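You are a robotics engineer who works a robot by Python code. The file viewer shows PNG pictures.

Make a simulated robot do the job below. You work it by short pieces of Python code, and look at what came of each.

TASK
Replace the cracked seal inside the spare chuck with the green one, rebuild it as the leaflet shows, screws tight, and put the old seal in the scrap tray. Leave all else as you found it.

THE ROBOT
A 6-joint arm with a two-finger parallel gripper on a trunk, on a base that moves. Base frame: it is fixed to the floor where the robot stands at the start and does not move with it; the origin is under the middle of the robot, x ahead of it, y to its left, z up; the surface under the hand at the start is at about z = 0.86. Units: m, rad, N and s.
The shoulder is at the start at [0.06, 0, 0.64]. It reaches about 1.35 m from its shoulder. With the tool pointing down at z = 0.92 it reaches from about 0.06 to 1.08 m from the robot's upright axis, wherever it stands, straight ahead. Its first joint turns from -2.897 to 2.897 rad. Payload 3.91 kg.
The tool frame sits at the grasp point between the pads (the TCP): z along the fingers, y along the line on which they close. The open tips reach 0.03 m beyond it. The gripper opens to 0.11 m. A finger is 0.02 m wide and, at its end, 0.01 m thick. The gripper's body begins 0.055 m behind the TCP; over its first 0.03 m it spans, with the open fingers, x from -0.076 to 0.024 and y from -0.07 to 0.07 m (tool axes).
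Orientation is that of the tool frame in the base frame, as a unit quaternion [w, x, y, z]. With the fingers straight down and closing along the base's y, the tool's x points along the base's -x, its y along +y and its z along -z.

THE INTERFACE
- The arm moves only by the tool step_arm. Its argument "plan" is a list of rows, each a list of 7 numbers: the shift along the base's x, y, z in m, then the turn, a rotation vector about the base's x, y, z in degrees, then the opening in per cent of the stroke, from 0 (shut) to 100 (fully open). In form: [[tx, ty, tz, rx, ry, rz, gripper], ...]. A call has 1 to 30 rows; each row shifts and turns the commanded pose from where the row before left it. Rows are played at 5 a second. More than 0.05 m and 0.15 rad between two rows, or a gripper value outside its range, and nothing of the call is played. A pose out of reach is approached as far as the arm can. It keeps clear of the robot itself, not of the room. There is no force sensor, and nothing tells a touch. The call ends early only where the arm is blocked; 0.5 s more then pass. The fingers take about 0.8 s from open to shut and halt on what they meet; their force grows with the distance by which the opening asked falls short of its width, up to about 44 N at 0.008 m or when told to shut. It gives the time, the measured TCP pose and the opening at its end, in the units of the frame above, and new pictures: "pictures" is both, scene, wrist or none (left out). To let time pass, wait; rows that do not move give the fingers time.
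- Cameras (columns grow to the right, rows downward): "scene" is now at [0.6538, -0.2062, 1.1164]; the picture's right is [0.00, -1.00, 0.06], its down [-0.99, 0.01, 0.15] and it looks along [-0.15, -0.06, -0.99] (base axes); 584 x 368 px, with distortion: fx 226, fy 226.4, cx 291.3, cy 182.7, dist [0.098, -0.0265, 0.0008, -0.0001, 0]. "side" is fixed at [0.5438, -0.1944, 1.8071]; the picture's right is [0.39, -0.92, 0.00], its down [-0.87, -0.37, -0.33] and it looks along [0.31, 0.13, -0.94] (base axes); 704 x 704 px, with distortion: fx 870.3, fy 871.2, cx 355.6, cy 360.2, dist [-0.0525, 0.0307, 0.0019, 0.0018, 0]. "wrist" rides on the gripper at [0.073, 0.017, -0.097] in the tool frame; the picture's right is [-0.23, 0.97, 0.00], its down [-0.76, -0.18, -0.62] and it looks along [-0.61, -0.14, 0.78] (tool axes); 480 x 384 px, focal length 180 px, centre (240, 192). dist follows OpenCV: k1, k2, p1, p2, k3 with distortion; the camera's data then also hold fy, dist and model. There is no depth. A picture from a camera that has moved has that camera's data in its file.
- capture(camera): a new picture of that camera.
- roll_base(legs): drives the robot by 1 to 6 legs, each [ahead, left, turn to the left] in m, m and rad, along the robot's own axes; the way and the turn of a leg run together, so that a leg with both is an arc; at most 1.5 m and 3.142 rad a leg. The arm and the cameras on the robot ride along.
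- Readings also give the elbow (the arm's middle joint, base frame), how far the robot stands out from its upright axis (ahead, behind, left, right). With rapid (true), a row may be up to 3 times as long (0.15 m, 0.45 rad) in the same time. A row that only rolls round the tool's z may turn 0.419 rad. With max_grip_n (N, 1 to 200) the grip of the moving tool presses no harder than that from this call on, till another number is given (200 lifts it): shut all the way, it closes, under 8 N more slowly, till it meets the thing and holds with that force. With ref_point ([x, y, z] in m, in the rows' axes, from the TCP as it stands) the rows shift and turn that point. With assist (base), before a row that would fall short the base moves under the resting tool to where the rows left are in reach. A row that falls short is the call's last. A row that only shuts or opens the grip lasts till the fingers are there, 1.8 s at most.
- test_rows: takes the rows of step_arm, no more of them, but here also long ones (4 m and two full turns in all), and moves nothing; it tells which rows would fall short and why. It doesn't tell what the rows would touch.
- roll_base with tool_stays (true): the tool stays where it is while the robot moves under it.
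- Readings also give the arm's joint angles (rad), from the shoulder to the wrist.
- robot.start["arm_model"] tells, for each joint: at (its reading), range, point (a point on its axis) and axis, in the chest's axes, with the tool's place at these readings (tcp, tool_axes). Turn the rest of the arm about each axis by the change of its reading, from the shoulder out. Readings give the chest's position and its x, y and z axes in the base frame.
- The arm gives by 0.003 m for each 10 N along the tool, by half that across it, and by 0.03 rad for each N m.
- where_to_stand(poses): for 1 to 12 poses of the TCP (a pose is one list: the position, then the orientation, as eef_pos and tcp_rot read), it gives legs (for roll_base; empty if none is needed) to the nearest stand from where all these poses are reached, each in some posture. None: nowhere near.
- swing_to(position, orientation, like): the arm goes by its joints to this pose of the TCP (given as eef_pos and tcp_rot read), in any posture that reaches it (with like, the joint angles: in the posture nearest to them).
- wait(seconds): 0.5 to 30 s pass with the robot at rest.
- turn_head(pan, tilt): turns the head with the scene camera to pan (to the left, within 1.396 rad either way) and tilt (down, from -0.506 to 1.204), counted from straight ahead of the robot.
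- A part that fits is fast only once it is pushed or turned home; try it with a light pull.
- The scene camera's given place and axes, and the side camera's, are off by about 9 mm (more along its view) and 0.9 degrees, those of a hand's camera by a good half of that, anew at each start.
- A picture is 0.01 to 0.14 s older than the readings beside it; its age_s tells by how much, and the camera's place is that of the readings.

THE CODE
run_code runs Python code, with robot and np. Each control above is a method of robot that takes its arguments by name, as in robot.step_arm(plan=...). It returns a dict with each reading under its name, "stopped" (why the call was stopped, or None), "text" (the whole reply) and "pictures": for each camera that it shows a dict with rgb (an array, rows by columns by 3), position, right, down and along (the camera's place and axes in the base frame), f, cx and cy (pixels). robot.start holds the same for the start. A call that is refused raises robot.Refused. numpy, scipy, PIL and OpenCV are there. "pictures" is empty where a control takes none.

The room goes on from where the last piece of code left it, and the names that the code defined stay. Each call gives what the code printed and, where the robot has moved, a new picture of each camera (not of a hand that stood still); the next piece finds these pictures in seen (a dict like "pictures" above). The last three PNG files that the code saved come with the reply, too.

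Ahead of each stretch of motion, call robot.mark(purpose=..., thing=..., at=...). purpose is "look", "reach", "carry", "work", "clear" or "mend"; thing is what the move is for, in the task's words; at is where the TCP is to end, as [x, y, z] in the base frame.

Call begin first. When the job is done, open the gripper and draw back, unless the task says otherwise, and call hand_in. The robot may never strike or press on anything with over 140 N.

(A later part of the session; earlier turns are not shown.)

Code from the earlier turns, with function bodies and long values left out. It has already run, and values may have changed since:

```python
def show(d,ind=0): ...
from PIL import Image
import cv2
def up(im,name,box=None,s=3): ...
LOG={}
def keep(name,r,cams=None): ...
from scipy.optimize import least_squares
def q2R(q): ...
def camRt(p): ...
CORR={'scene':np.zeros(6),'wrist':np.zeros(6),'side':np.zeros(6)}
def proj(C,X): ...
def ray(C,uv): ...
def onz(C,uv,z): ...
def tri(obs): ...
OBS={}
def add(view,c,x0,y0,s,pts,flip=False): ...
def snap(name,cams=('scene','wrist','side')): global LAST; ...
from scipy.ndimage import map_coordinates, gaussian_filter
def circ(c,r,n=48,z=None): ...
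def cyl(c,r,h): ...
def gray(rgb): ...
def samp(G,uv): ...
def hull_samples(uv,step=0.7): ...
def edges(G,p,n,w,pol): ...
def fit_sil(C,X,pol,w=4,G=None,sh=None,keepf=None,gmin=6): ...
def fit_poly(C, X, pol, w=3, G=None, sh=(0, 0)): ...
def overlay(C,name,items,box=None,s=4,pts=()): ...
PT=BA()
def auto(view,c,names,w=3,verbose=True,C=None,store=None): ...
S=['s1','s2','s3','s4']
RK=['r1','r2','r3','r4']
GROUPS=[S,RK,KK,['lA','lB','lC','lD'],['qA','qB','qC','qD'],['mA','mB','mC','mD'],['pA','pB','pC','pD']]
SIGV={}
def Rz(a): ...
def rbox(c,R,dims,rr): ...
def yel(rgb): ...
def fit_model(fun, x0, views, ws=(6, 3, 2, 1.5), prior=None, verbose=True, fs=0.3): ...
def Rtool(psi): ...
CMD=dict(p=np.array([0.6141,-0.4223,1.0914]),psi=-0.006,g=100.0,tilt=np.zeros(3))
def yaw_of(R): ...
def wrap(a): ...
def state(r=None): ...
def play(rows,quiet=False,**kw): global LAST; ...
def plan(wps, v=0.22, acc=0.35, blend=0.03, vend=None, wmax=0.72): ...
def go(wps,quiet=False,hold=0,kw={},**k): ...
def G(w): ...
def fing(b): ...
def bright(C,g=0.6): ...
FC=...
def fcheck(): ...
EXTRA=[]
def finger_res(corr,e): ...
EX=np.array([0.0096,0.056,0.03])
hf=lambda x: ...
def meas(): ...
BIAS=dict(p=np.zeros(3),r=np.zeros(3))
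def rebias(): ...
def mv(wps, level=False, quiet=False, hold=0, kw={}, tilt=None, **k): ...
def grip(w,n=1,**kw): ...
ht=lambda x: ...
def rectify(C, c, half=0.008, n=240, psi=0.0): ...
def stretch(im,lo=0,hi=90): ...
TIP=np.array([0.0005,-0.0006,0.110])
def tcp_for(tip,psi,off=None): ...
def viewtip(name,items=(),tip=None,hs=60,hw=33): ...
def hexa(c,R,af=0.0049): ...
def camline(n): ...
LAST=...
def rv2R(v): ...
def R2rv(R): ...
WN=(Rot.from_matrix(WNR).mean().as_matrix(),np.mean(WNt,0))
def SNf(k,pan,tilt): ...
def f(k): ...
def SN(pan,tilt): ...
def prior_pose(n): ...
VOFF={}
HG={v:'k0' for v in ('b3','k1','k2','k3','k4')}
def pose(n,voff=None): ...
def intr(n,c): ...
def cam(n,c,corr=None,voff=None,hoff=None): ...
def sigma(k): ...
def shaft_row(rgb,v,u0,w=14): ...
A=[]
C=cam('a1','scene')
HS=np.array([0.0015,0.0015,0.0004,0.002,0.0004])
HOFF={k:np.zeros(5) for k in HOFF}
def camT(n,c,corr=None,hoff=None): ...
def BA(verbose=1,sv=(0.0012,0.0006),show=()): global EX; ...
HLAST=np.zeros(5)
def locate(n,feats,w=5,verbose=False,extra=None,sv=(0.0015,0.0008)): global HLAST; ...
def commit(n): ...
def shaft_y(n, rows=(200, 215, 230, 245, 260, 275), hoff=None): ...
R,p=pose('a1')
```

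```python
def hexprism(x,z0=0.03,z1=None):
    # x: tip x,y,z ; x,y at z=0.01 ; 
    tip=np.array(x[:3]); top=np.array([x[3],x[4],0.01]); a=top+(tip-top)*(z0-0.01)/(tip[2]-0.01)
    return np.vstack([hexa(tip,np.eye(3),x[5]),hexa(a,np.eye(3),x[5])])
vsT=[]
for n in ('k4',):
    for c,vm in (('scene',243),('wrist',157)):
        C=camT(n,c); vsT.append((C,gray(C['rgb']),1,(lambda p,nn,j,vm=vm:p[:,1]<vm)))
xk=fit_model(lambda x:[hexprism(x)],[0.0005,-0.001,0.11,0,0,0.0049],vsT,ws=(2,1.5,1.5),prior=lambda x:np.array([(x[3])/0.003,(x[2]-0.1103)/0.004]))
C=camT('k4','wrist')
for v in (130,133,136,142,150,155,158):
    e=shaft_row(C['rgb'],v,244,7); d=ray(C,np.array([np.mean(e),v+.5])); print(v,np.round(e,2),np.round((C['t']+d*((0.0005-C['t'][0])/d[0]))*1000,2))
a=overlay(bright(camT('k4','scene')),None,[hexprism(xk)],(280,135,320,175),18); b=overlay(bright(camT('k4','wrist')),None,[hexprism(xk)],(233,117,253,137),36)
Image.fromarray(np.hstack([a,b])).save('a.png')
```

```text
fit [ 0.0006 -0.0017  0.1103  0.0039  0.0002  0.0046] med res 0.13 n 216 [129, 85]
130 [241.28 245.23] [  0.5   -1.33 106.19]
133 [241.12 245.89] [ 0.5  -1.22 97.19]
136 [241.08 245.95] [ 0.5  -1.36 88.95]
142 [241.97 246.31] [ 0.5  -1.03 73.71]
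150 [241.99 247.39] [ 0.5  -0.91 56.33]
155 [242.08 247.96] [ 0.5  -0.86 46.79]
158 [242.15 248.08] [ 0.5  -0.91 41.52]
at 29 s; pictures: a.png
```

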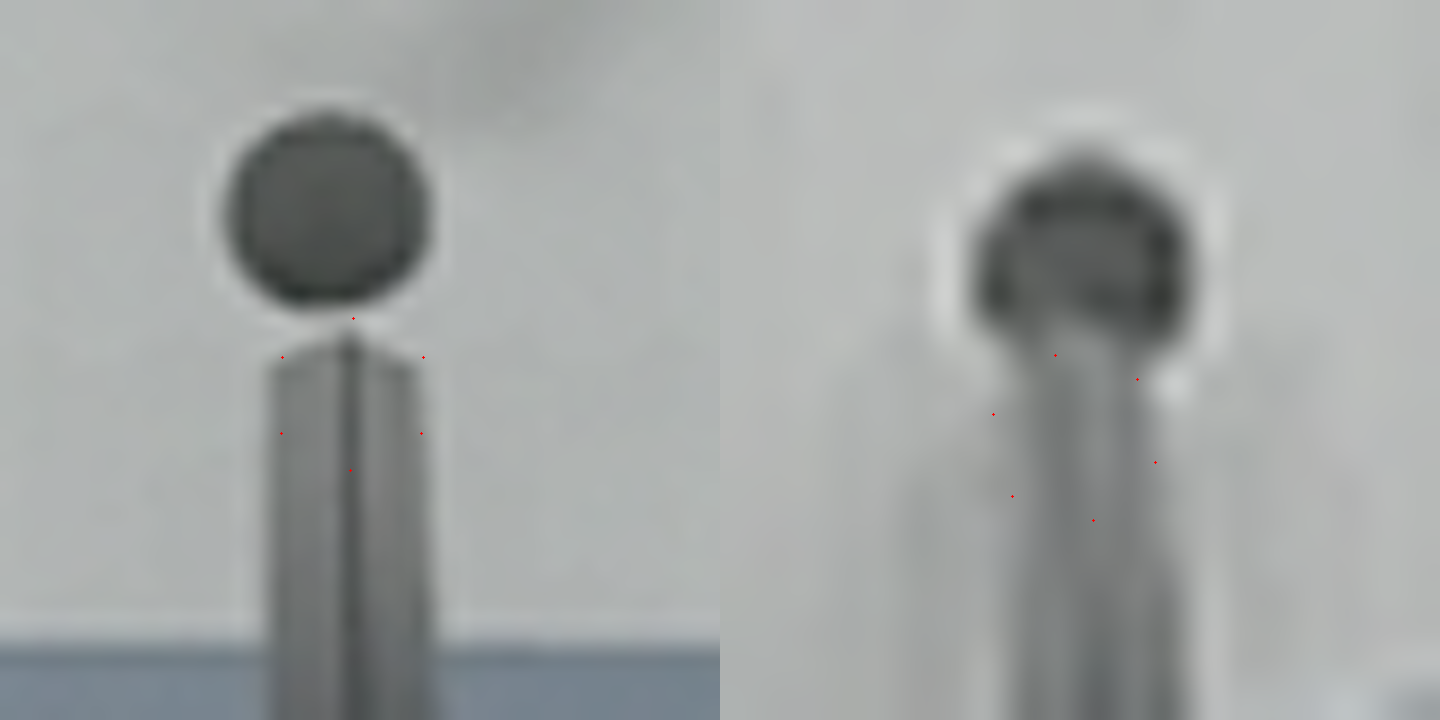

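```python
TIP=np.array([0.0011,-0.0014,0.1103])
def settle(t=0.6):
    global LAST
    LAST=robot.wait(seconds=t)
CH=S+['boss','lab','gp']+RK
def look(n,feats=CH,skip=(),t=0.6,**k):
    if t: settle(t)
    snap(n,('scene','wrist'))
    if isinstance(feats,dict): fd={c:[f for f in feats[c] if f not in skip] for c in feats}
    else: fd=[f for f in feats if f not in skip]
    R,p=locate(n,fd,**k); BIAS['p']=p-CMD['p']; BIAS['r']=R2rv(R@Rtool(CMD['psi']).T); return R,p
def rel(d,dpsi=0,g=None,**k): return go([(CMD['p']+np.array(d),CMD['psi']+dpsi,g)],**k)
R,p=pose('a1'); tip=p+R@TIP; d=PT['s2']+[0,0,0.003]-tip; print(d)
robot.mark(purpose="reach",thing="first screw with the key",at=(p+d).tolist())
rel(d,v=0.04)
R,p=look('a3',skip=['s2']); tip=p+R@TIP; print('tip-screw',np.round((tip-PT['s2'])*1000,2),np.round(shaft_y('a3')[:,1]*1000,2))
viewtip('a3',[circ(PT['s2'],.005,24),hexa(tip,R)],hs=30,hw=16)
```

```text
[ 0.0006495  -0.00239487 -0.00863327]
pos [0.6318, -0.3065, 1.0587] psi -141.0 | err mm [-1.8  3.2  1.6] rot mrad [1. 3. 0.] | open 0.0791 j6 2.29 t 29.5 
Traceback (most recent call last):
  File "code28", line 24, in prior_pose
    R,p=toolpose(n); Rs=[R]; N={'wrist':WN,'scene':SN(*L['head'])}
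        ~~~~~~~~^^^
  File "code28", line 33, in pose
    R,p=prior_pose(n); voff=VOFF if voff is None else voff
        ~~~~~~~~~~^^^
  File "code28", line 24, in prior_pose
    R,p=toolpose(n); Rs=[R]; N={'wrist':WN,'scene':SN(*L['head'])}
        ~~~~~~~~^^^
  File "code28", line 33, in pose
    R,p=prior_pose(n); voff=VOFF if voff is None else voff
        ~~~~~~~~~~^^^
RecursionError: maximum recursion depth exceeded
at 30 s; pictures: scene, wrist, side
```

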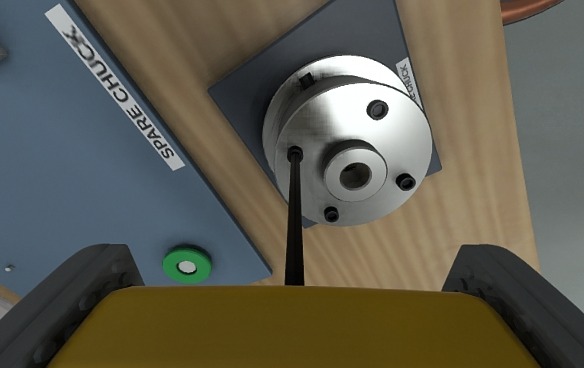

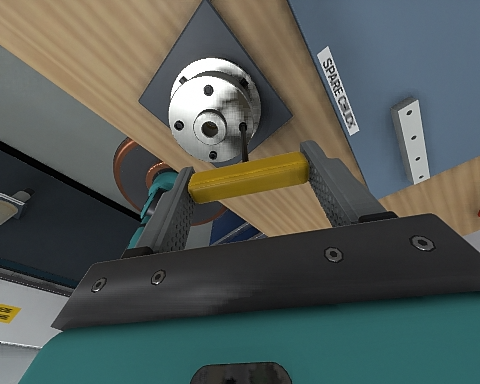

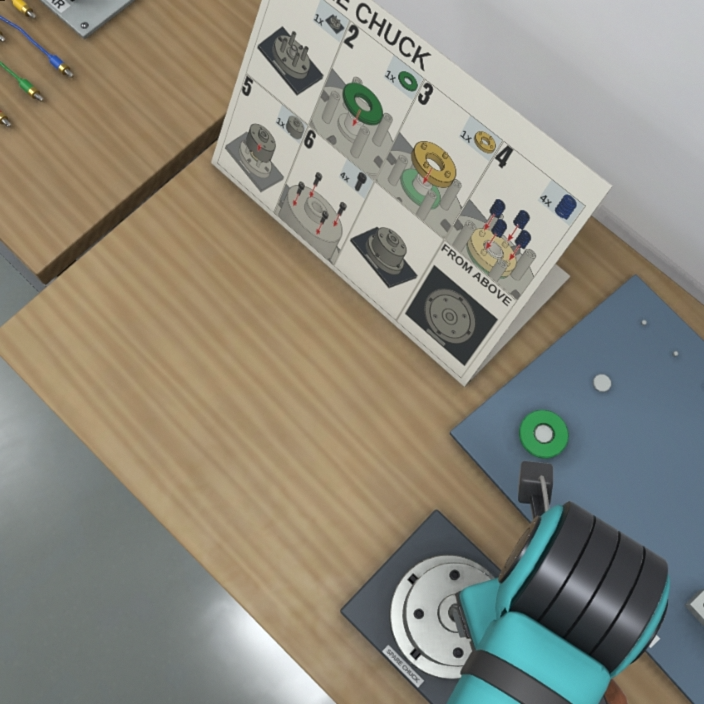

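```python
def toolpose(name): return q2R(LOG[name]['quat']),LOG[name]['pos']
def viewtip(name,items=(),tip=None,hs=30,hw=16,fn='tip.png',size=640):
    ims=[]; R,p=pose(name); X=p+R@(TIP if tip is None else tip)
    for c,h in (('scene',hs),('wrist',hw)):
        C=cam(name,c); u=np.round(proj(C,X)); s=size/(2*h)
        im=overlay(bright(C,.7),None,list(items),(u[0]-h,u[1]-h,u[0]+h,u[1]+h),s); o=np.zeros((size,size,3),np.uint8); o[:im.shape[0],:im.shape[1]]=im[:size,:size]; ims.append(o)
    Image.fromarray(np.hstack(ims)).save(fn)
R,p=look('a3',skip=['s2'],t=0); tip=p+R@TIP; print('tip-screw',np.round((tip-PT['s2'])*1000,2),np.round(shaft_y('a3')[:,1]*1000,2))
viewtip('a3',[circ(PT['s2'],.005,24),hexa(tip,R)])
```

```text
a3 tcp [ 0.6322 -0.3073  1.0587] vs cmd [-1.3  2.4  1.5] rot [0.3 3.  0.6] voff [-0.1 -0.7 -0.2] head y -1.9 {'scene': (9, 0.21), 'wrist': (12, 0.1)}
tip-screw [0.   0.09 1.65] [-0.77 -0.64 -0.51 -0.49 -0.37 -0.28]
at 30 s; pictures: tip.png
```

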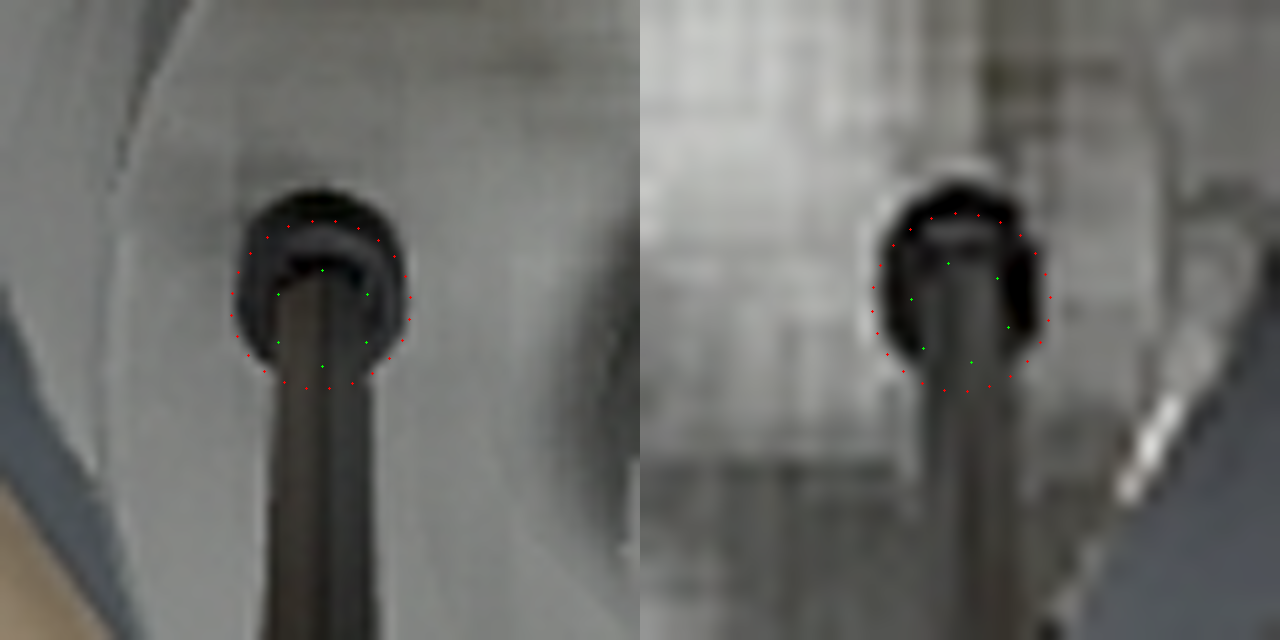

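```python
commit('a3')
robot.mark(purpose="work",thing="key into the first screw",at=(p+[0,0,-0.0065]).tolist())
rel([0,0,-0.0065],v=0.015)
R,p=look('a4',skip=['s2']); tip=p+R@TIP; print('tip-screw',np.round((tip-PT['s2'])*1000,2),np.round(shaft_y('a4')[:,1]*1000,2))
viewtip('a4',[circ(PT['s2'],.005,24),hexa(tip,R)])
```

```text
pos [0.6327, -0.308, 1.0553] psi -141.0 | err mm [-0.9  1.7  4.7] rot mrad [ 1. -2.  0.] | open 0.0791 j6 2.29 t 31.0 
a4 tcp [ 0.6315 -0.3077  1.0548] vs cmd [-2.1  2.   4.2] rot [ 1.9 -0.4  0.9] voff [-0.6 -0.4 -0.5] head y -1.9 {'scene': (9, 0.1), 'wrist': (12, 0.1)}
tip-screw [-0.38 -0.11 -2.18] [-0.75 -0.59 -0.49 -0.48 -0.36 -0.28]
at 32 s; pictures: scene, wrist, side, tip.png
```

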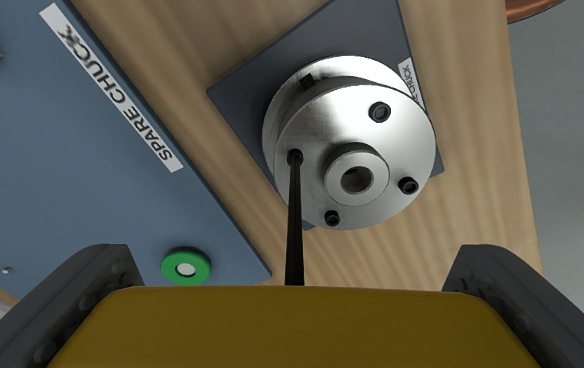

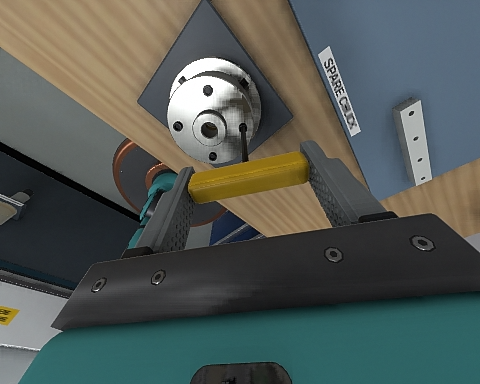

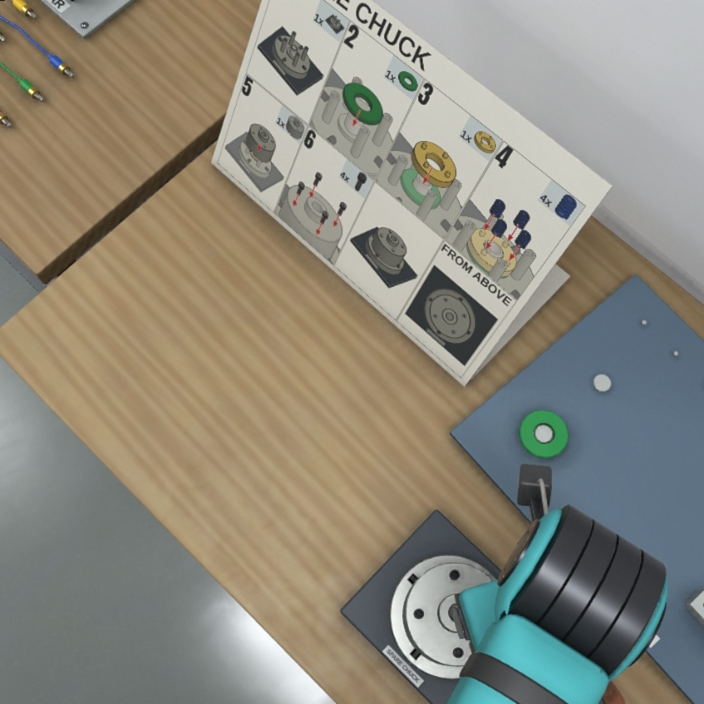

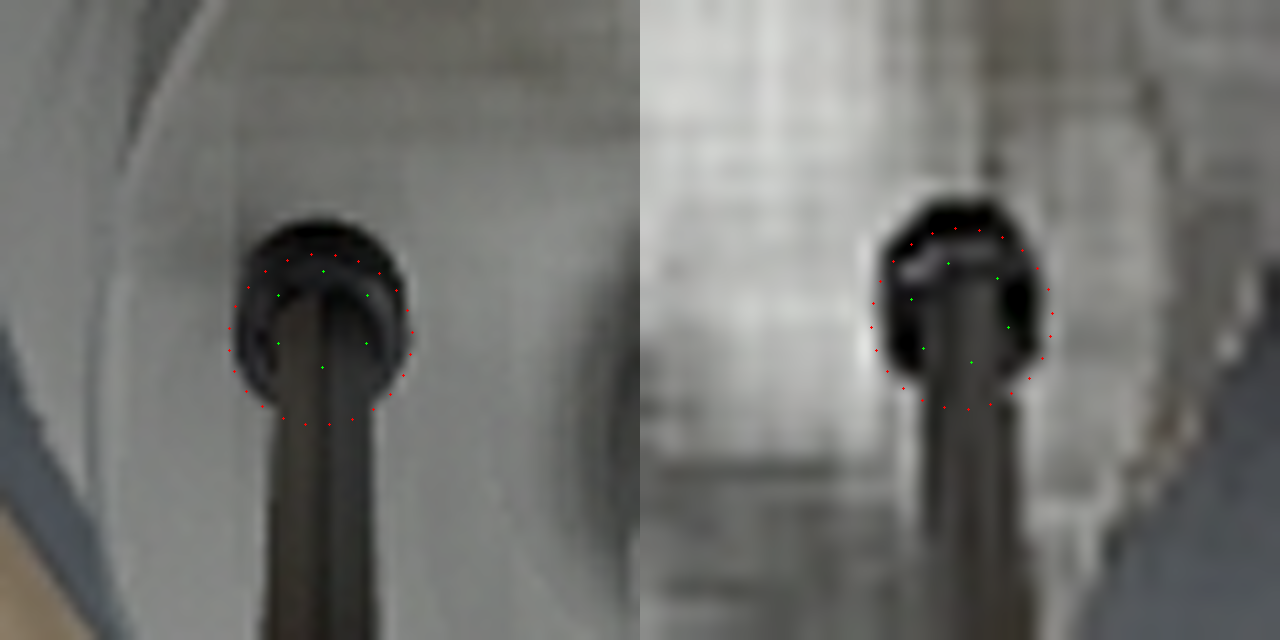

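```python
def turnrows(deg,dz=0.0,step=8.0,d=(0,0,0),ease=True,off=None):
    off=TIP if off is None else off
    n=int(np.ceil(abs(deg)/step)); w=np.ones(n)
    if ease and n>=4: w=np.r_[0.5,np.ones(n-1),0.5]
    w=w/w.sum(); ps=CMD['psi']+np.radians(deg)*np.r_[0,np.cumsum(w)]; rows=[]
    for i in range(len(w)):
        t=-(Rtool(ps[i+1])-Rtool(ps[i]))@off+(np.array(d)+[0,0,dz])*w[i]
        rows.append([*t,0,0,deg*w[i],CMD['g']])
    return rows
robot.mark(purpose="work",thing="loosen the first screw",at=p.tolist())
for k in range(2):
    play(turnrows(20,step=5,ease=False))
R,p=look('a5',skip=['s2']); tip=p+R@TIP; print('tip-screw',np.round((tip-PT['s2'])*1000,2),np.round(shaft_y('a5')[:,1]*1000,2)); print(state())
viewtip('a5',[circ(PT['s2'],.005,24),hexa(tip,R)])
```

```text
pos [0.6311, -0.308, 1.0558] psi -121.1 | err mm [-3.1  1.6  5.2] rot mrad [ 4. -2. -1.] | open 0.0791 j6 1.94 t 32.9 
pos [0.6327, -0.3078, 1.0547] psi -101.2 | err mm [-2.   1.5  4.1] rot mrad [ 6.  2. -3.] | open 0.0791 j6 1.59 t 34.2 
a5 tcp [ 0.6332 -0.3082  1.0548] vs cmd [-1.5  1.1  4.2] rot [ 9.2  1.7 -0.8] voff [ 0.2 -0.6 -0.3] head y -1.3 {'scene': (7, 0.19), 'wrist': (9, 0.11)}
tip-screw [ 0.   -0.27 -2.14] [-0.96 -0.75 -0.58 -0.49 -0.41 -0.39]
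pos [0.6327, -0.3078, 1.0547] psi -101.0 | err mm [-2.   1.5  4.1] rot mrad [10.  3. -1.] | open 0.0791 j6 1.59 t 34.8
at 35 s; pictures: scene, wrist, side, tip.png
```

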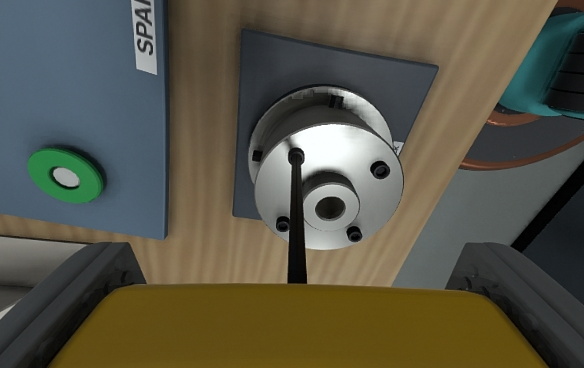

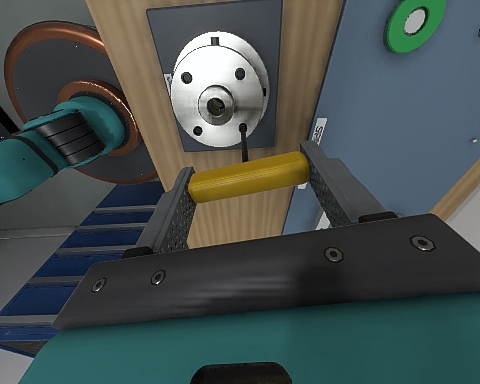

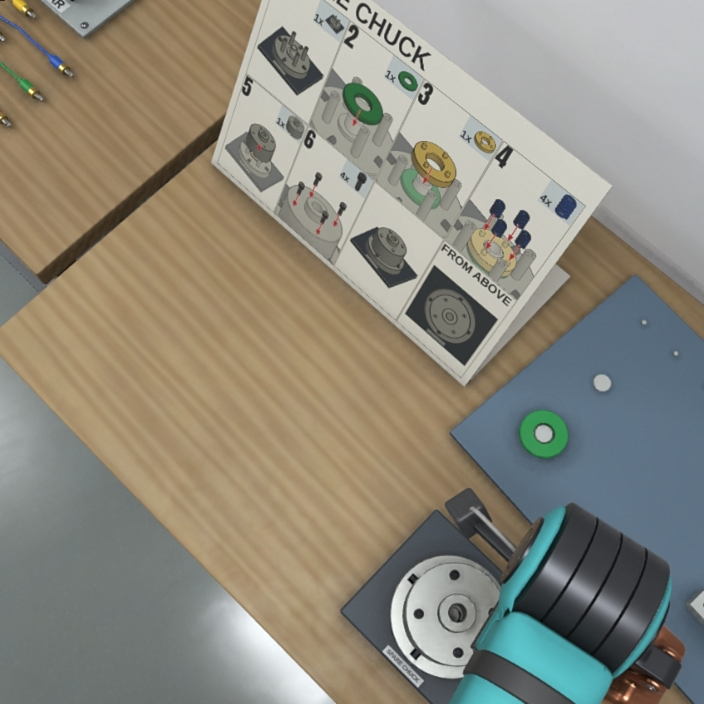

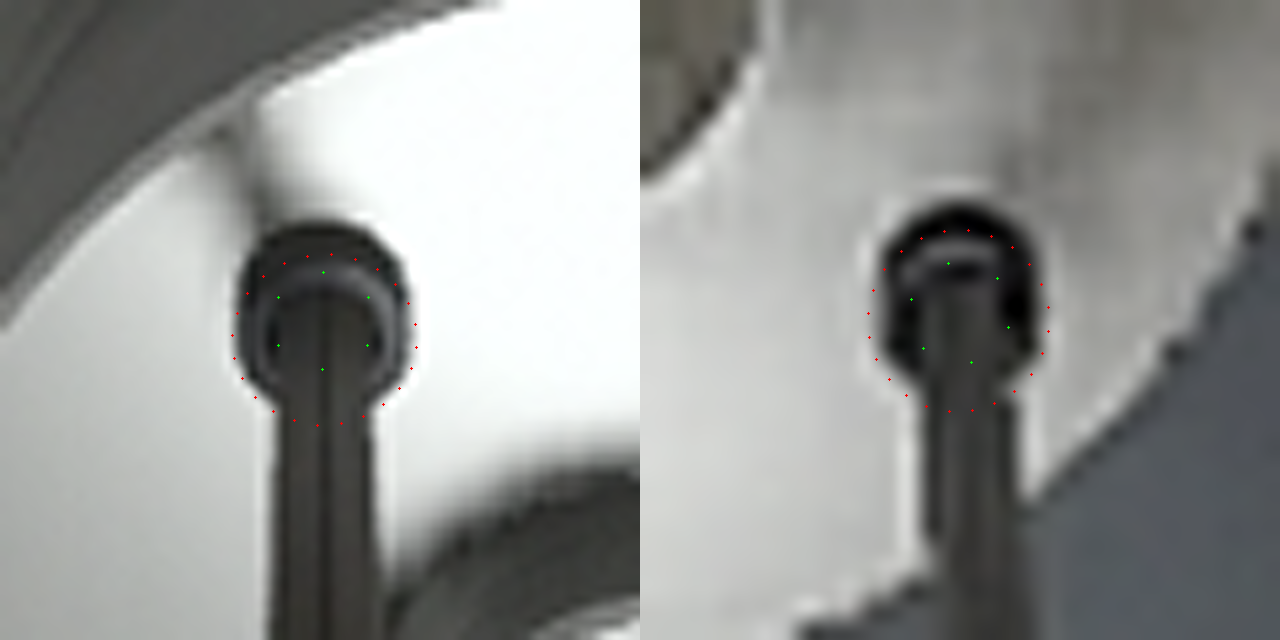

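```python
def tiprep(n,k):
    R,p=pose(n); tip=p+R@TIP; sy=shaft_y(n); print('  tip-screw',np.round((tip-PT[k])*1000,2),'shaft',np.round(sy[:,1]*1000,1) if len(sy) else None); return tip
commit('a5')
for i in range(3):
    play(turnrows(83,step=8.3,ease=False),quiet=True)
    look('a%d'%(6+i),skip=['s2'],t=0.5); tip=tiprep('a%d'%(6+i),'s2'); print(state())
    if np.abs(BIAS['r']).max()>0.03: break
n='a%d'%(6+i); R,p=pose(n)
viewtip(n,[circ(PT['s2'],.005,24),hexa(tip,R)])
```

```text
a6 tcp [ 0.6335 -0.3046  1.0551] vs cmd [-1.5  2.3  4.5] rot [-0.7 -1.2  2.8] voff [ 0.3  0.4 -0.2] head y 0.4 {'scene': (3, 0.05), 'wrist': (7, 0.09)}
  tip-screw [ 0.3  -0.14 -1.86] shaft [-0.8 -0.7 -0.5]
pos [0.6324, -0.3048, 1.0559] psi -17.7 | err mm [-2.6  2.1  5.3] rot mrad [-2. -2.  5.] | open 0.0791 j6 0.15 t 37.9 
a7 tcp [ 0.6312 -0.3033  1.0554] vs cmd [-1.6  3.   4.8] rot [-2.2 -1.4  0.3] voff [-0.6  0.5 -0.4] head y 0.1 {'scene': (8, 0.15), 'wrist': (6, 0.17)}
  tip-screw [ 0.26  0.39 -1.62] shaft [-0.8 -0.7 -0.5 -0.5 -0.4 -0.3]
pos [0.6311, -0.3031, 1.0559] psi 65.0 | err mm [-1.6  3.2  5.3] rot mrad [-2. -1. -0.] | open 0.0791 j6 -1.30 t 40.9 
a8 tcp [ 0.6298 -0.3057  1.0556] vs cmd [-2.   2.8  5. ] rot [3.  2.3 0.5] voff [-0.7  0.7 -0.3] head y -1.5 {'scene': (7, 0.09), 'wrist': (2, 0.57)}
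  tip-screw [-0.64  0.82 -1.38] shaft [-0.4 -0.4 -0.2 -0.2 -0.1 -0. ]
pos [0.6294, -0.3059, 1.0555] psi 148.0 | err mm [-2.5  2.6  4.9] rot mrad [ 2.  1. -1.] | open 0.0791 j6 -2.75 t 44.0
at 44 s; pictures: scene, wrist, side, tip.png
```

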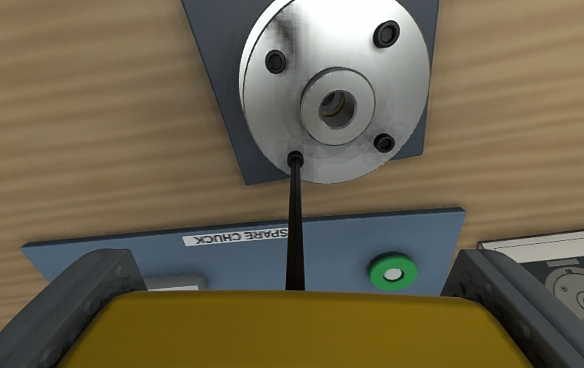

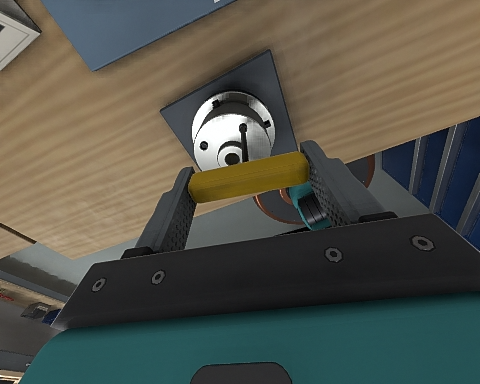

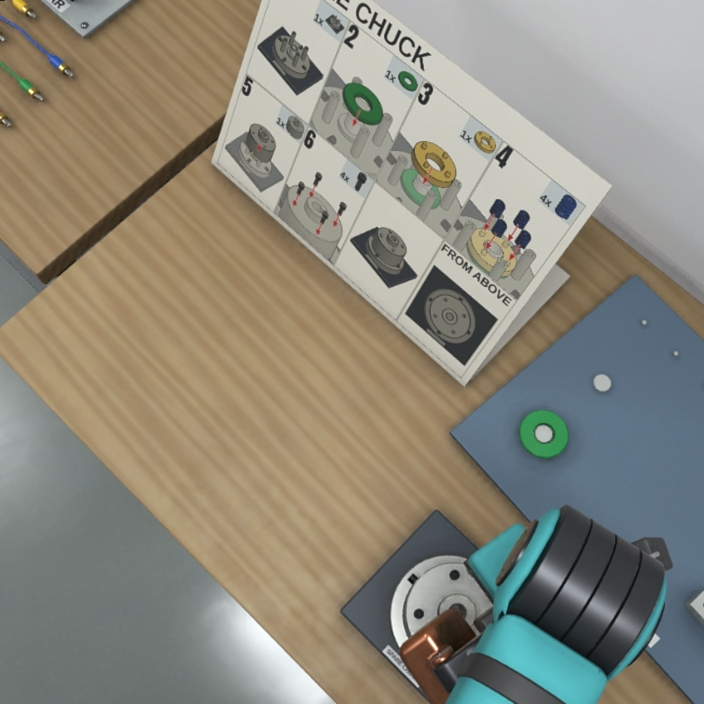

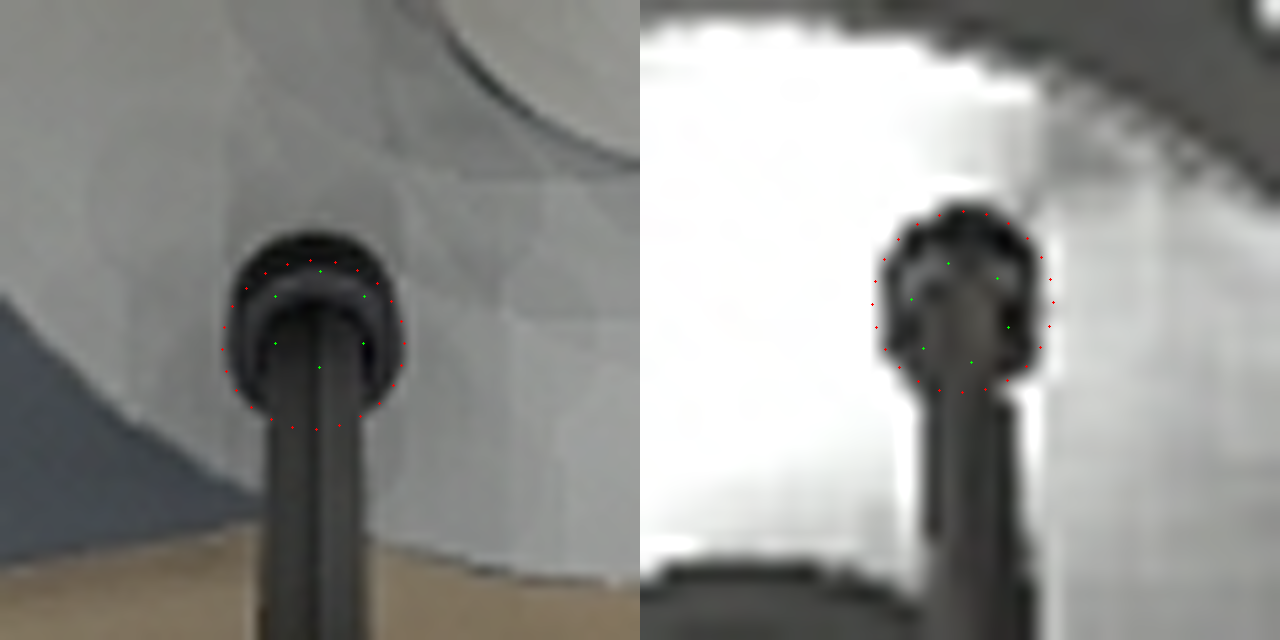

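```python
SO=np.array([-0.00034,0.00125,0.0])
HS=np.array([0.0008,0.0008,0.0002,0.0002,0.0002])
def camT(n,c,corr=None,hoff=None):
    cr=(CORR if corr is None else corr); k=cr[c]; hoff=HOFF if hoff is None else hoff
    if c=='scene':
        h=hoff.get(HG.get(n,n),np.zeros(5)); R,t=SN(LOG[n]['head'][0]+h[0],LOG[n]['head'][1]+h[1]); t=t+h[2:]+prior_pose(n)[0].T@cr.get('SO',SO)
    else: R,t=WN
    return dict(R=R@rv2R(k[:3]),t=t+R@k[3:6],**intr(n,c))
def BA(verbose=1,sv=(0.0012,0.0006),show=()):
    global EX,SO
    names=[k for k in OBS if len(OBS[k])>=2]
    for k in names:
        if k not in PT: PT[k]=tri([(cam(v,c),uv) for (v,c),uv in OBS[k].items()])[0]
    cs=['scene','wrist','side']; byv={}
    for i,k in enumerate(names):
        for vc,uv in OBS[k].items(): byv.setdefault(vc,[]).append((i,uv,sigma(k)))
    byv={vc:(np.array([a[0] for a in L]),np.array([a[1] for a in L]),np.array([a[2] for a in L])) for vc,L in byv.items()}
    vs=sorted({v for v,c in byv if c!='side'})+['S0']; nv=len(vs); hs=sorted({HG.get(v,v) for v,c in byv if c=='scene'}); nh=len(hs)
    sig=np.array([SIGV.get(v,[0.003]*3+[0.002]*3 if v=='S0' else [sv[0]]*3+[sv[1]]*3) for v in vs])
    Gr=[[names.index(k) for k in g if k in names] for g in GROUPS]
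    i1=18+6*nv; i2=i1+5*nh
    def f(x):
        corr={c:x[6*i:6*i+6] for i,c in enumerate(cs)}; V=x[18:i1].reshape(-1,6); Hh=x[i1:i2].reshape(-1,5); X=x[i2:-6].reshape(-1,3); e_=x[-3:]; corr['SO']=x[-6:-3]
        vo=dict(zip(vs,V)); ho=dict(zip(hs,Hh)); res=[]
        for vc,(I,U,sg) in byv.items():
            e=((proj(cam(*vc,corr,vo,ho),X[I])-U)/sg[:,None]).ravel(); res.append(e/(1+(e/2.5)**2)**.25)
        res.append(x[:18]/np.array(([.012]*3+[.009]*3)+([.007]*3+[.005]*3)+([.012]*3+[.008]*3)))
        res.append((V/sig).ravel()); res.append((Hh/HS).ravel()); res.append(corr['SO']/0.005)
        for c in ('scene','wrist'):
            res.append((proj(camT('k0',c,corr,ho),np.array([[k[0]*e_[0],k[1]*e_[1],e_[2]] for k in FC]))-np.array([FC[k][c] for k in FC])).ravel()/(0.8 if c=='scene' else 0.5))
        res.append([(e_[2]-0.0299)/0.0004])
        for g in Gr:
            if len(g)>1: res.append((X[g,2]-X[g,2].mean())/0.00015)
        return np.concatenate(res)
    x0=np.concatenate([CORR[c] for c in cs]+[VOFF.get(v,np.zeros(6)) for v in vs]+[HOFF.get(v,np.zeros(5)) for v in hs]+[PT[k] for k in names]+[SO,EX])
    s=least_squares(f,x0,x_scale=1e-3,max_nfev=6); EX=s.x[-3:]; SO=s.x[-6:-3]
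    for i,c in enumerate(cs): CORR[c]=s.x[6*i:6*i+6]
    VOFF.update(dict(zip(vs,s.x[18:i1].reshape(-1,6)))); HOFF.update(dict(zip(hs,s.x[i1:i2].reshape(-1,5))))
    PT.update(dict(zip(names,s.x[i2:-6].reshape(-1,3))))
    sd=np.sqrt(np.diag(np.linalg.inv(s.jac.T@s.jac)))
    if verbose:
        for i,c in enumerate(cs): print(c,np.round(CORR[c]*1000,1),'+-',np.round(sd[6*i:6*i+6]*1000,1))
        print('SO',np.round(SO*1000,2),np.round(sd[-6:-3]*1000,2))
        for v in vs:
            if verbose>1 or v in show: print(v,np.round(VOFF[v]*1000,1),np.round(HOFF.get(HG.get(v,v),np.zeros(5))*1000,1),{c:round(float(np.sqrt(np.mean(((proj(cam(v,c),np.array([PT[names[i]] for i in byv[(v,c)][0]]))-byv[(v,c)][1])/byv[(v,c)][2][:,None])**2))),1) for c in cs if (v,c) in byv})
        print('; '.join('%s %s'%(k,np.round(PT[k],4)) for k in names if k[0] not in 'lqmp'),'fingers',np.round(EX*1000,2))
def locate(n,feats,w=4,verbose=False,sv=(0.0013,0.0007),quiet=False):
    HOFF[n]=np.zeros(5); VOFF[n]=np.zeros(6); HG.pop(n,None)
    fd=feats if isinstance(feats,dict) else {'scene':feats,'wrist':feats}
    for ww in (w,2.5):
        st={}
        for c in fd: auto(n,c,fd[c],w=ww,verbose=verbose and ww<3,store=st)
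        D={c:[(k,st[k][(n,c)]) for k in st if (n,c) in st[k]] for c in fd}
        D={c:(np.array([PT[k] for k,u in L]),np.array([u for k,u in L]),np.array([sigma(k) for k,u in L]),[k for k,u in L]) for c,L in D.items() if L}
        def f(x):
            res=[x[:6]/np.array([sv[0]]*3+[sv[1]]*3),x[6:]/(HS*.6)]
            for c,(X,U,sg,_) in D.items():
                e=((proj(cam(n,c,None,{n:x[:6]},{n:x[6:]}),X)-U)/sg[:,None]).ravel(); res.append(e/(1+(e/2)**2)**.35)
            return np.concatenate(res)
        s=least_squares(f,np.r_[VOFF[n],HOFF[n]],x_scale=1e-3); VOFF[n]=s.x[:6]; HOFF[n]=s.x[6:]
    for c in D:
        for k,e in zip(D[c][3],np.linalg.norm(proj(cam(n,c),D[c][0])-D[c][1],axis=1)/D[c][2]):
            if e>4: st[k].pop((n,c))
    LOG[n]['st']=st
    info={c:(len(D[c][0]),round(float(np.median(np.linalg.norm(proj(cam(n,c),D[c][0])-D[c][1],axis=1))),2)) for c in D}
    R,p=pose(n); rv=R2rv(R@Rtool(CMD['psi']).T)
    if not quiet: print(n,'tcp',np.round(p,4),'vs cmd',np.round((p-CMD['p'])*1000,1),'rot',np.round(rv*1000,1),'voff',np.round(VOFF[n][3:]*1000,1),info)
    return R,p
CORR['scene'][3]+=0.00075
for k in HOFF: HOFF[k]=np.zeros(5)
for k in OBS:
    for vc in list(OBS[k]):
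        if vc[0] in('a3','a5'): OBS[k].pop(vc)
for n in ('a3','a5','a6','a7','a8'):
    locate(n,[f for f in CH+['bp','slab'] if f!='s2'],quiet=True); commit(n)
BA(2)
for n in ('k4','a1','a3','a5','a6','a7','a8'): print(n,np.round(shaft_y(n)[:,1]*1000,2))
for z in (.110,.111): print(z,[np.round(onz(camT('k4','scene'),np.array(u),z)*1000,2).tolist() for u in [(299.3,153.3),(295.0,155.7),(303.3,155.5)]])
for n in ('a3','a5','a6','a7','a8'): tiprep(n,'s2')
```

```text
scene [ 1.4 -6.8 -0.7 -1.8 -0.4 16. ] +- [0.8 0.7 0.8 0.2 0.3 0.4]
wrist [-0.4 -1.9  6.6 -5.7 -1.1  7.1] +- [0.9 0.7 0.8 0.2 0.3 0.5]
side [-10.2   6.4  -9.7  -3.4   1.1  -2.1] +- [1.6 1.7 1.2 1.6 1.6 1.6]
SO [-0.23  1.29 -0.98] [0.12 0.12 0.67]
a1 [-0.2 -0.6  0.1 -0.5 -0.2 -0.3] [ 0.1  0.1 -0.  -0.   0.1] {'scene': 0.7, 'wrist': 0.4}
a3 [-0.3  0.2 -0.2 -0.  -0.7  0.1] [ 0.1  0.  -0.  -0.  -0.1] {'scene': 0.3, 'wrist': 0.4}
a5 [-0.2 -0.2  0.1  0.1 -0.5 -0.1] [-0.1 -0.  -0.  -0.1 -0.1] {'scene': 0.6, 'wrist': 0.9}
a6 [ 0.7  0.3 -1.1  0.3  0.3 -0. ] [0. 0. 0. 0. 0.] {'scene': 0.5, 'wrist': 0.3}
a7 [-0.   0.2  0.6 -0.5  0.1 -0.2] [-0.1 -0.2 -0.  -0.   0. ] {'scene': 0.3, 'wrist': 0.6}
a8 [ 0.1  0.3  0.7  0.1  0.1 -0.1] [ 0.1 -0.1  0.   0.   0. ] {'scene': 0.3, 'wrist': 0.1}
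b1 [ 0.   0.1 -0.4  0.1  0.3 -0.1] [ 0.1 -0.  -0.   0.   0. ] {'scene': 0.6}
b2 [ 0.4  0.3 -0.3  0.3  0.4  0.6] [-0.1  0.  -0.1 -0.   0.1] {'scene': 0.3, 'wrist': 0.5}
b3 [ 0.2  0.1  0.1  0.  -0.   0. ] [-0.2 -0.  -0.  -0.  -0.1] {'scene': 0.4}
h1 [ 0.2 -0.1  0.1  0.3 -0.   0. ] [ 0.1 -0.1 -0.  -0.  -0. ] {'scene': 0.4}
h2 [-0.2  0.  -0.2 -0.1 -0.2  0. ] [-0.1  0.   0.  -0.  -0. ] {'scene': 0.2}
h3 [-0.3  0.  -0.2  0.1 -0.1 -0.1] [-0.1  0.  -0.  -0.   0. ] {'scene': 0.4}
h4 [ 0.1 -0.1  0.  -0.   0.   0.1] [ 0.1 -0.  -0.   0.   0. ] {'scene': 0.3}
k0 [-0.4 -0.3  0.   0.1  0.2  0.1] [-0.2 -0.  -0.  -0.  -0.1] {'scene': 0.3, 'wrist': 0.4}
start [ 0.2  0.1  0.1 -0.3  0.3  0. ] [0.3 0.2 0.1 0.1 0.1] {'scene': 0.5, 'wrist': 0.4, 'side': 0.4}
S0 [-0.  -0.4 -0.9  0.3  0.3  0.7] [0. 0. 0. 0. 0.] {}
s1 [ 0.6503 -0.258   0.9469]; s2 [ 0.632  -0.3055  0.9469]; s3 [ 0.5845 -0.2873  0.9469]; s4 [ 0.6027 -0.2397  0.9469]; boss [ 0.6174 -0.2725  0.9544]; r2 [ 0.7114 -0.5534  0.8875]; r3 [ 0.6915 -0.5937  0.8875]; r4 [ 0.6713 -0.634   0.8874]; gp [ 0.8384 -0.2981  0.8805]; bp [ 0.9233 -0.3404  0.8731]; k1 [ 1.0129 -0.3624  0.8738]; k2 [ 0.9907 -0.4072  0.8738]; k3 [ 0.9687 -0.4519  0.8738]; k4 [ 0.9462 -0.4969  0.8738]; r1 [ 0.7315 -0.5131  0.8875]; kh [ 0.8307 -0.6403  0.9093] fingers [ 9.52 55.9  29.86]
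k4 [-0.77 -0.63 -0.49 -0.4  -0.33]
a1 [-0.61 -0.44 -0.38 -0.36 -0.23 -0.15]
a3 [-0.63 -0.5  -0.37 -0.35 -0.23 -0.15]
a5 [-0.81 -0.61 -0.43 -0.35 -0.27 -0.24]
a6 [-0.65 -0.51 -0.37]
a7 [-0.7  -0.65 -0.46 -0.38 -0.34 -0.26]
a8 [-0.56 -0.5  -0.38 -0.31 -0.28 -0.17]
0.11 [[-1.8, -1.47, 110.0], [-0.32, 1.01, 110.0], [-0.44, -3.81, 110.0]]
0.111 [[-1.41, -1.5, 111.0], [0.08, 1.0, 111.0], [-0.04, -3.86, 111.0]]
  tip-screw [-0.05  0.23  1.72] shaft [-0.6 -0.5 -0.4 -0.4 -0.2 -0.1]
  tip-screw [-0.16 -0.21 -2.12] shaft [-0.8 -0.6 -0.4 -0.3 -0.3 -0.2]
  tip-screw [ 0.2  -0.26 -1.86] shaft [-0.6 -0.5 -0.4]
  tip-screw [ 0.22 -0.02 -1.56] shaft [-0.7 -0.7 -0.5 -0.4 -0.3 -0.3]
  tip-screw [ 0.03  0.27 -1.31] shaft [-0.6 -0.5 -0.4 -0.3 -0.3 -0.2]
at 44 s; pictures: none, as the robot has not moved
```

```python
def lift_rows(dz,n=2): return [[0,0,dz/n,0,0,0,CMD['g']]]*n
robot.mark(purpose="work",thing="reset the key in the first screw",at=(pose('a8')[1]+[0,0,0.005]).tolist())
rows=lift_rows(0.008,2)+[[0,0,0,0,0,0,0]]+turnrows(-302,step=22)
play(rows,kw:=False,rapid=True)
R,p=look('a9',skip=['s2']); tip=tiprep('a9','s2')
C=cam('a9','scene'); Image.fromarray(stretch(rectify(C,PT['s2']+[0,0,.0008],0.007,500,psi=CMD['psi']),0,110)).save('a.png')
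viewtip('a9',[circ(PT['s2']+[0,0,.0008],.005,24),hexa(tip,R)])
```

```text
pos [0.6313, -0.3079, 1.0605] psi -153.9 | err mm [-1.9  1.7  1.9] rot mrad [ 2. -1.  2.] | open 0.0791 j6 2.51 t 48.4 
a9 tcp [ 0.6314 -0.3081  1.0594] vs cmd [-1.8  1.5  0.8] rot [ 1.9 -0.8  2. ] voff [-0.   0.1 -0.2] {'scene': (9, 0.08), 'wrist': (12, 0.07)}
  tip-screw [-0.16 -0.63  2.24] shaft [-0.6 -0.5 -0.4 -0.2 -0.2 -0.2]
at 49 s; pictures: scene, wrist, side, a.png, tip.png
```

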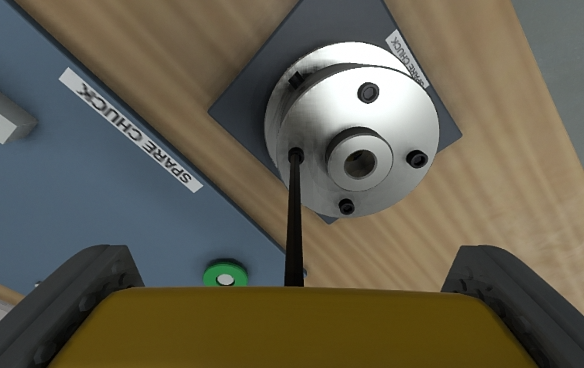

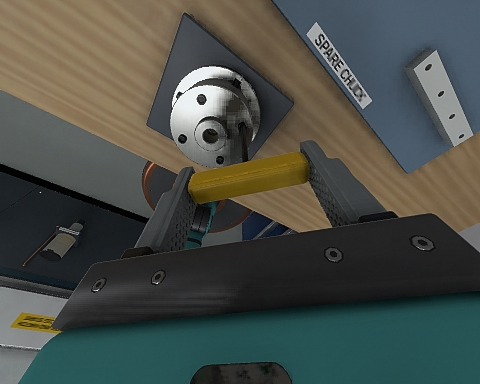

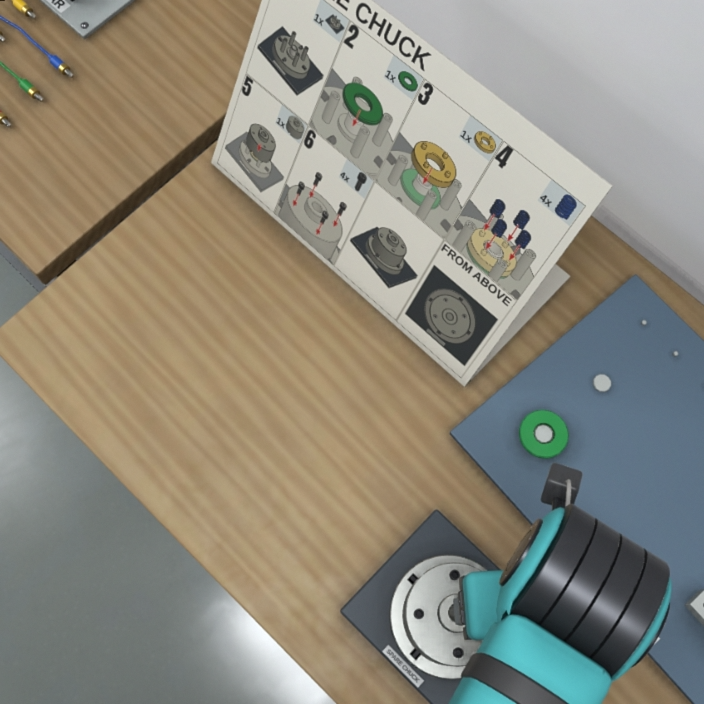

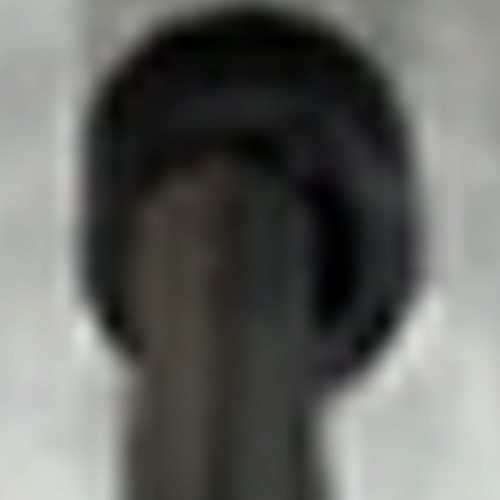

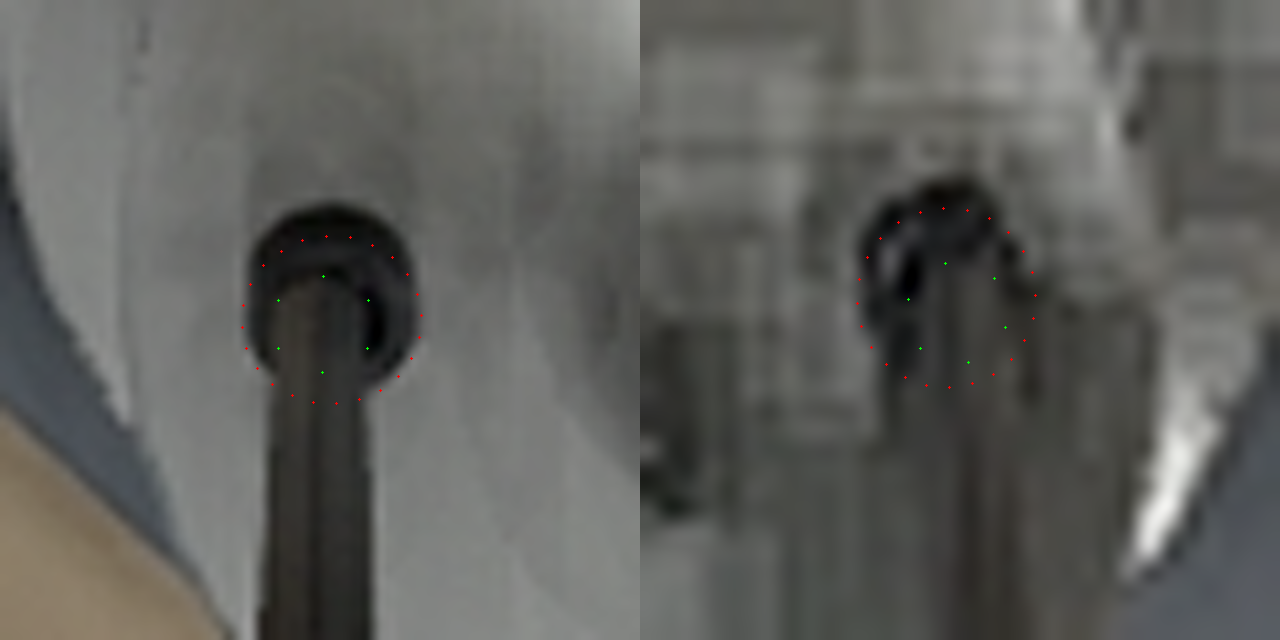

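```python
RISE={k:0.0 for k in S}; NV=[0]
def nv(pre='v'):
    NV[0]+=1; return '%s%d'%(pre,NV[0])
def lk(k,t=0.5,feats=None):
    n=nv(); settle(t) if t else None
    snap(n,('scene','wrist')); R,p=locate(n,[f for f in (CH if feats is None else feats) if f!=k],quiet=True)
    BIAS['p']=p-CMD['p']; BIAS['r']=R2rv(R@Rtool(CMD['psi']).T)
    e=p+R@TIP-PT[k]; ns=[sum((n,c) in d for d in LOG[n]['st'].values()) for c in('scene','wrist')]
    print('%s %s psi %.0f tip-top %s bias %s rot %s n%s'%(n,k,np.degrees(CMD['psi']),np.round(e*1000,2),np.round(BIAS['p']*1000,1),np.round(BIAS['r']*1000),ns))
    global CUR; CUR=n
    return e
def enter(k,e,top,pre=0.002):
    rel([-e[0],-e[1],top-0.0022-pre-e[2]],v=0.02,quiet=True)
    return lk(k)
robot.mark(purpose="work",thing="loosen the first screw",at=(pose('a8')[1]).tolist())
e=enter('s2',tip-PT['s2'],0.0008)
if e[2]<-0.0008:
    for i in range(2):
        play(turnrows(151,dz=0.0004,step=14),True,rapid=True); e=lk('s2')
```

```text
v1 s2 psi -154 tip-top [-0.22  0.11 -1.39] bias [-1.8  1.2  2.8] rot [6. 1. 2.] n[9, 12]
v2 s2 psi -3 tip-top [ 0.14 -0.25 -0.9 ] bias [-1.3  1.2  2.9] rot [3. 3. 2.] n[6, 11]
v3 s2 psi 148 tip-top [ 0.08  0.25 -0.51] bias [-2.1  1.9  2.9] rot [ 1. -5.  4.] n[7, 2]
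at 57 s; pictures: scene, wrist, side
```

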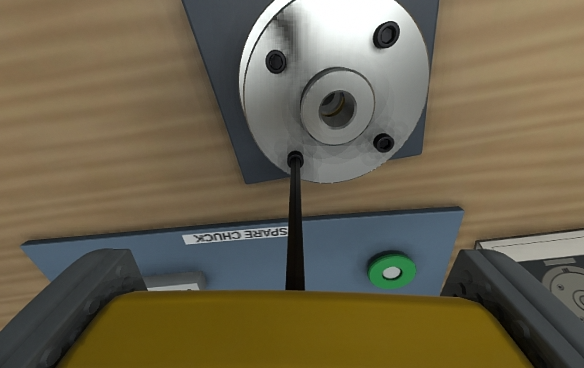

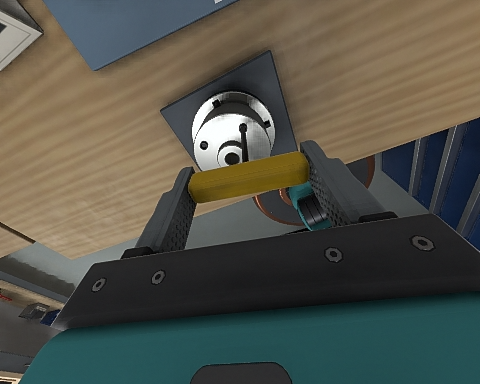

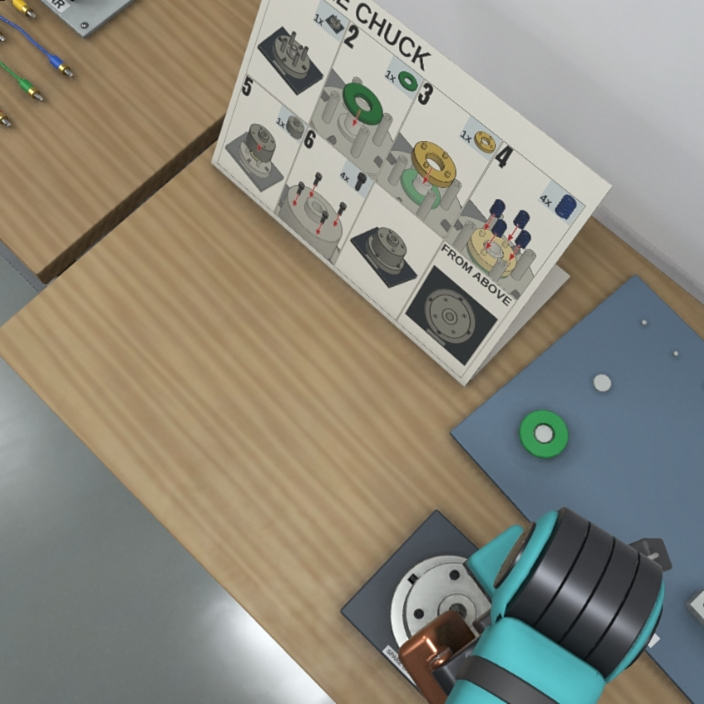

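```python
def back(k,deg=-302,up=0.0072):
    play(lift_rows(up,2)+turnrows(deg,step=23),True,rapid=True); return lk(k)
def stroke(k,deg=302,dz=0.0008,parts=1,step=14):
    for i in range(parts):
        play(turnrows(deg/parts,dz=dz/parts,step=step),True,rapid=True); e=lk(k)
    return e
robot.mark(purpose="work",thing="loosen the first screw",at=(pose(CUR)[1]).tolist())
top=0.00168
e=back('s2'); e=enter('s2',e,top)
if e[2]<top-0.0016: e=stroke('s2',parts=2)
```

```text
v4 s2 psi -154 tip-top [-0.71  0.1   4.94] bias [-2.3  1.5  1.1] rot [3. 1. 7.] n[9, 12]
v5 s2 psi -154 tip-top [-0.21  0.14 -0.55] bias [-2.5  1.3  3.1] rot [6. 1. 8.] n[9, 12]
v6 s2 psi -3 tip-top [ 0.14 -0.28 -0.12] bias [-1.8  0.9  3.1] rot [6. 4. 0.] n[6, 11]
v7 s2 psi 148 tip-top [0.1  0.3  0.26] bias [-2.8  1.8  3.1] rot [ 3. -5.  2.] n[7, 2]
at 70 s; pictures: scene, wrist, side
```

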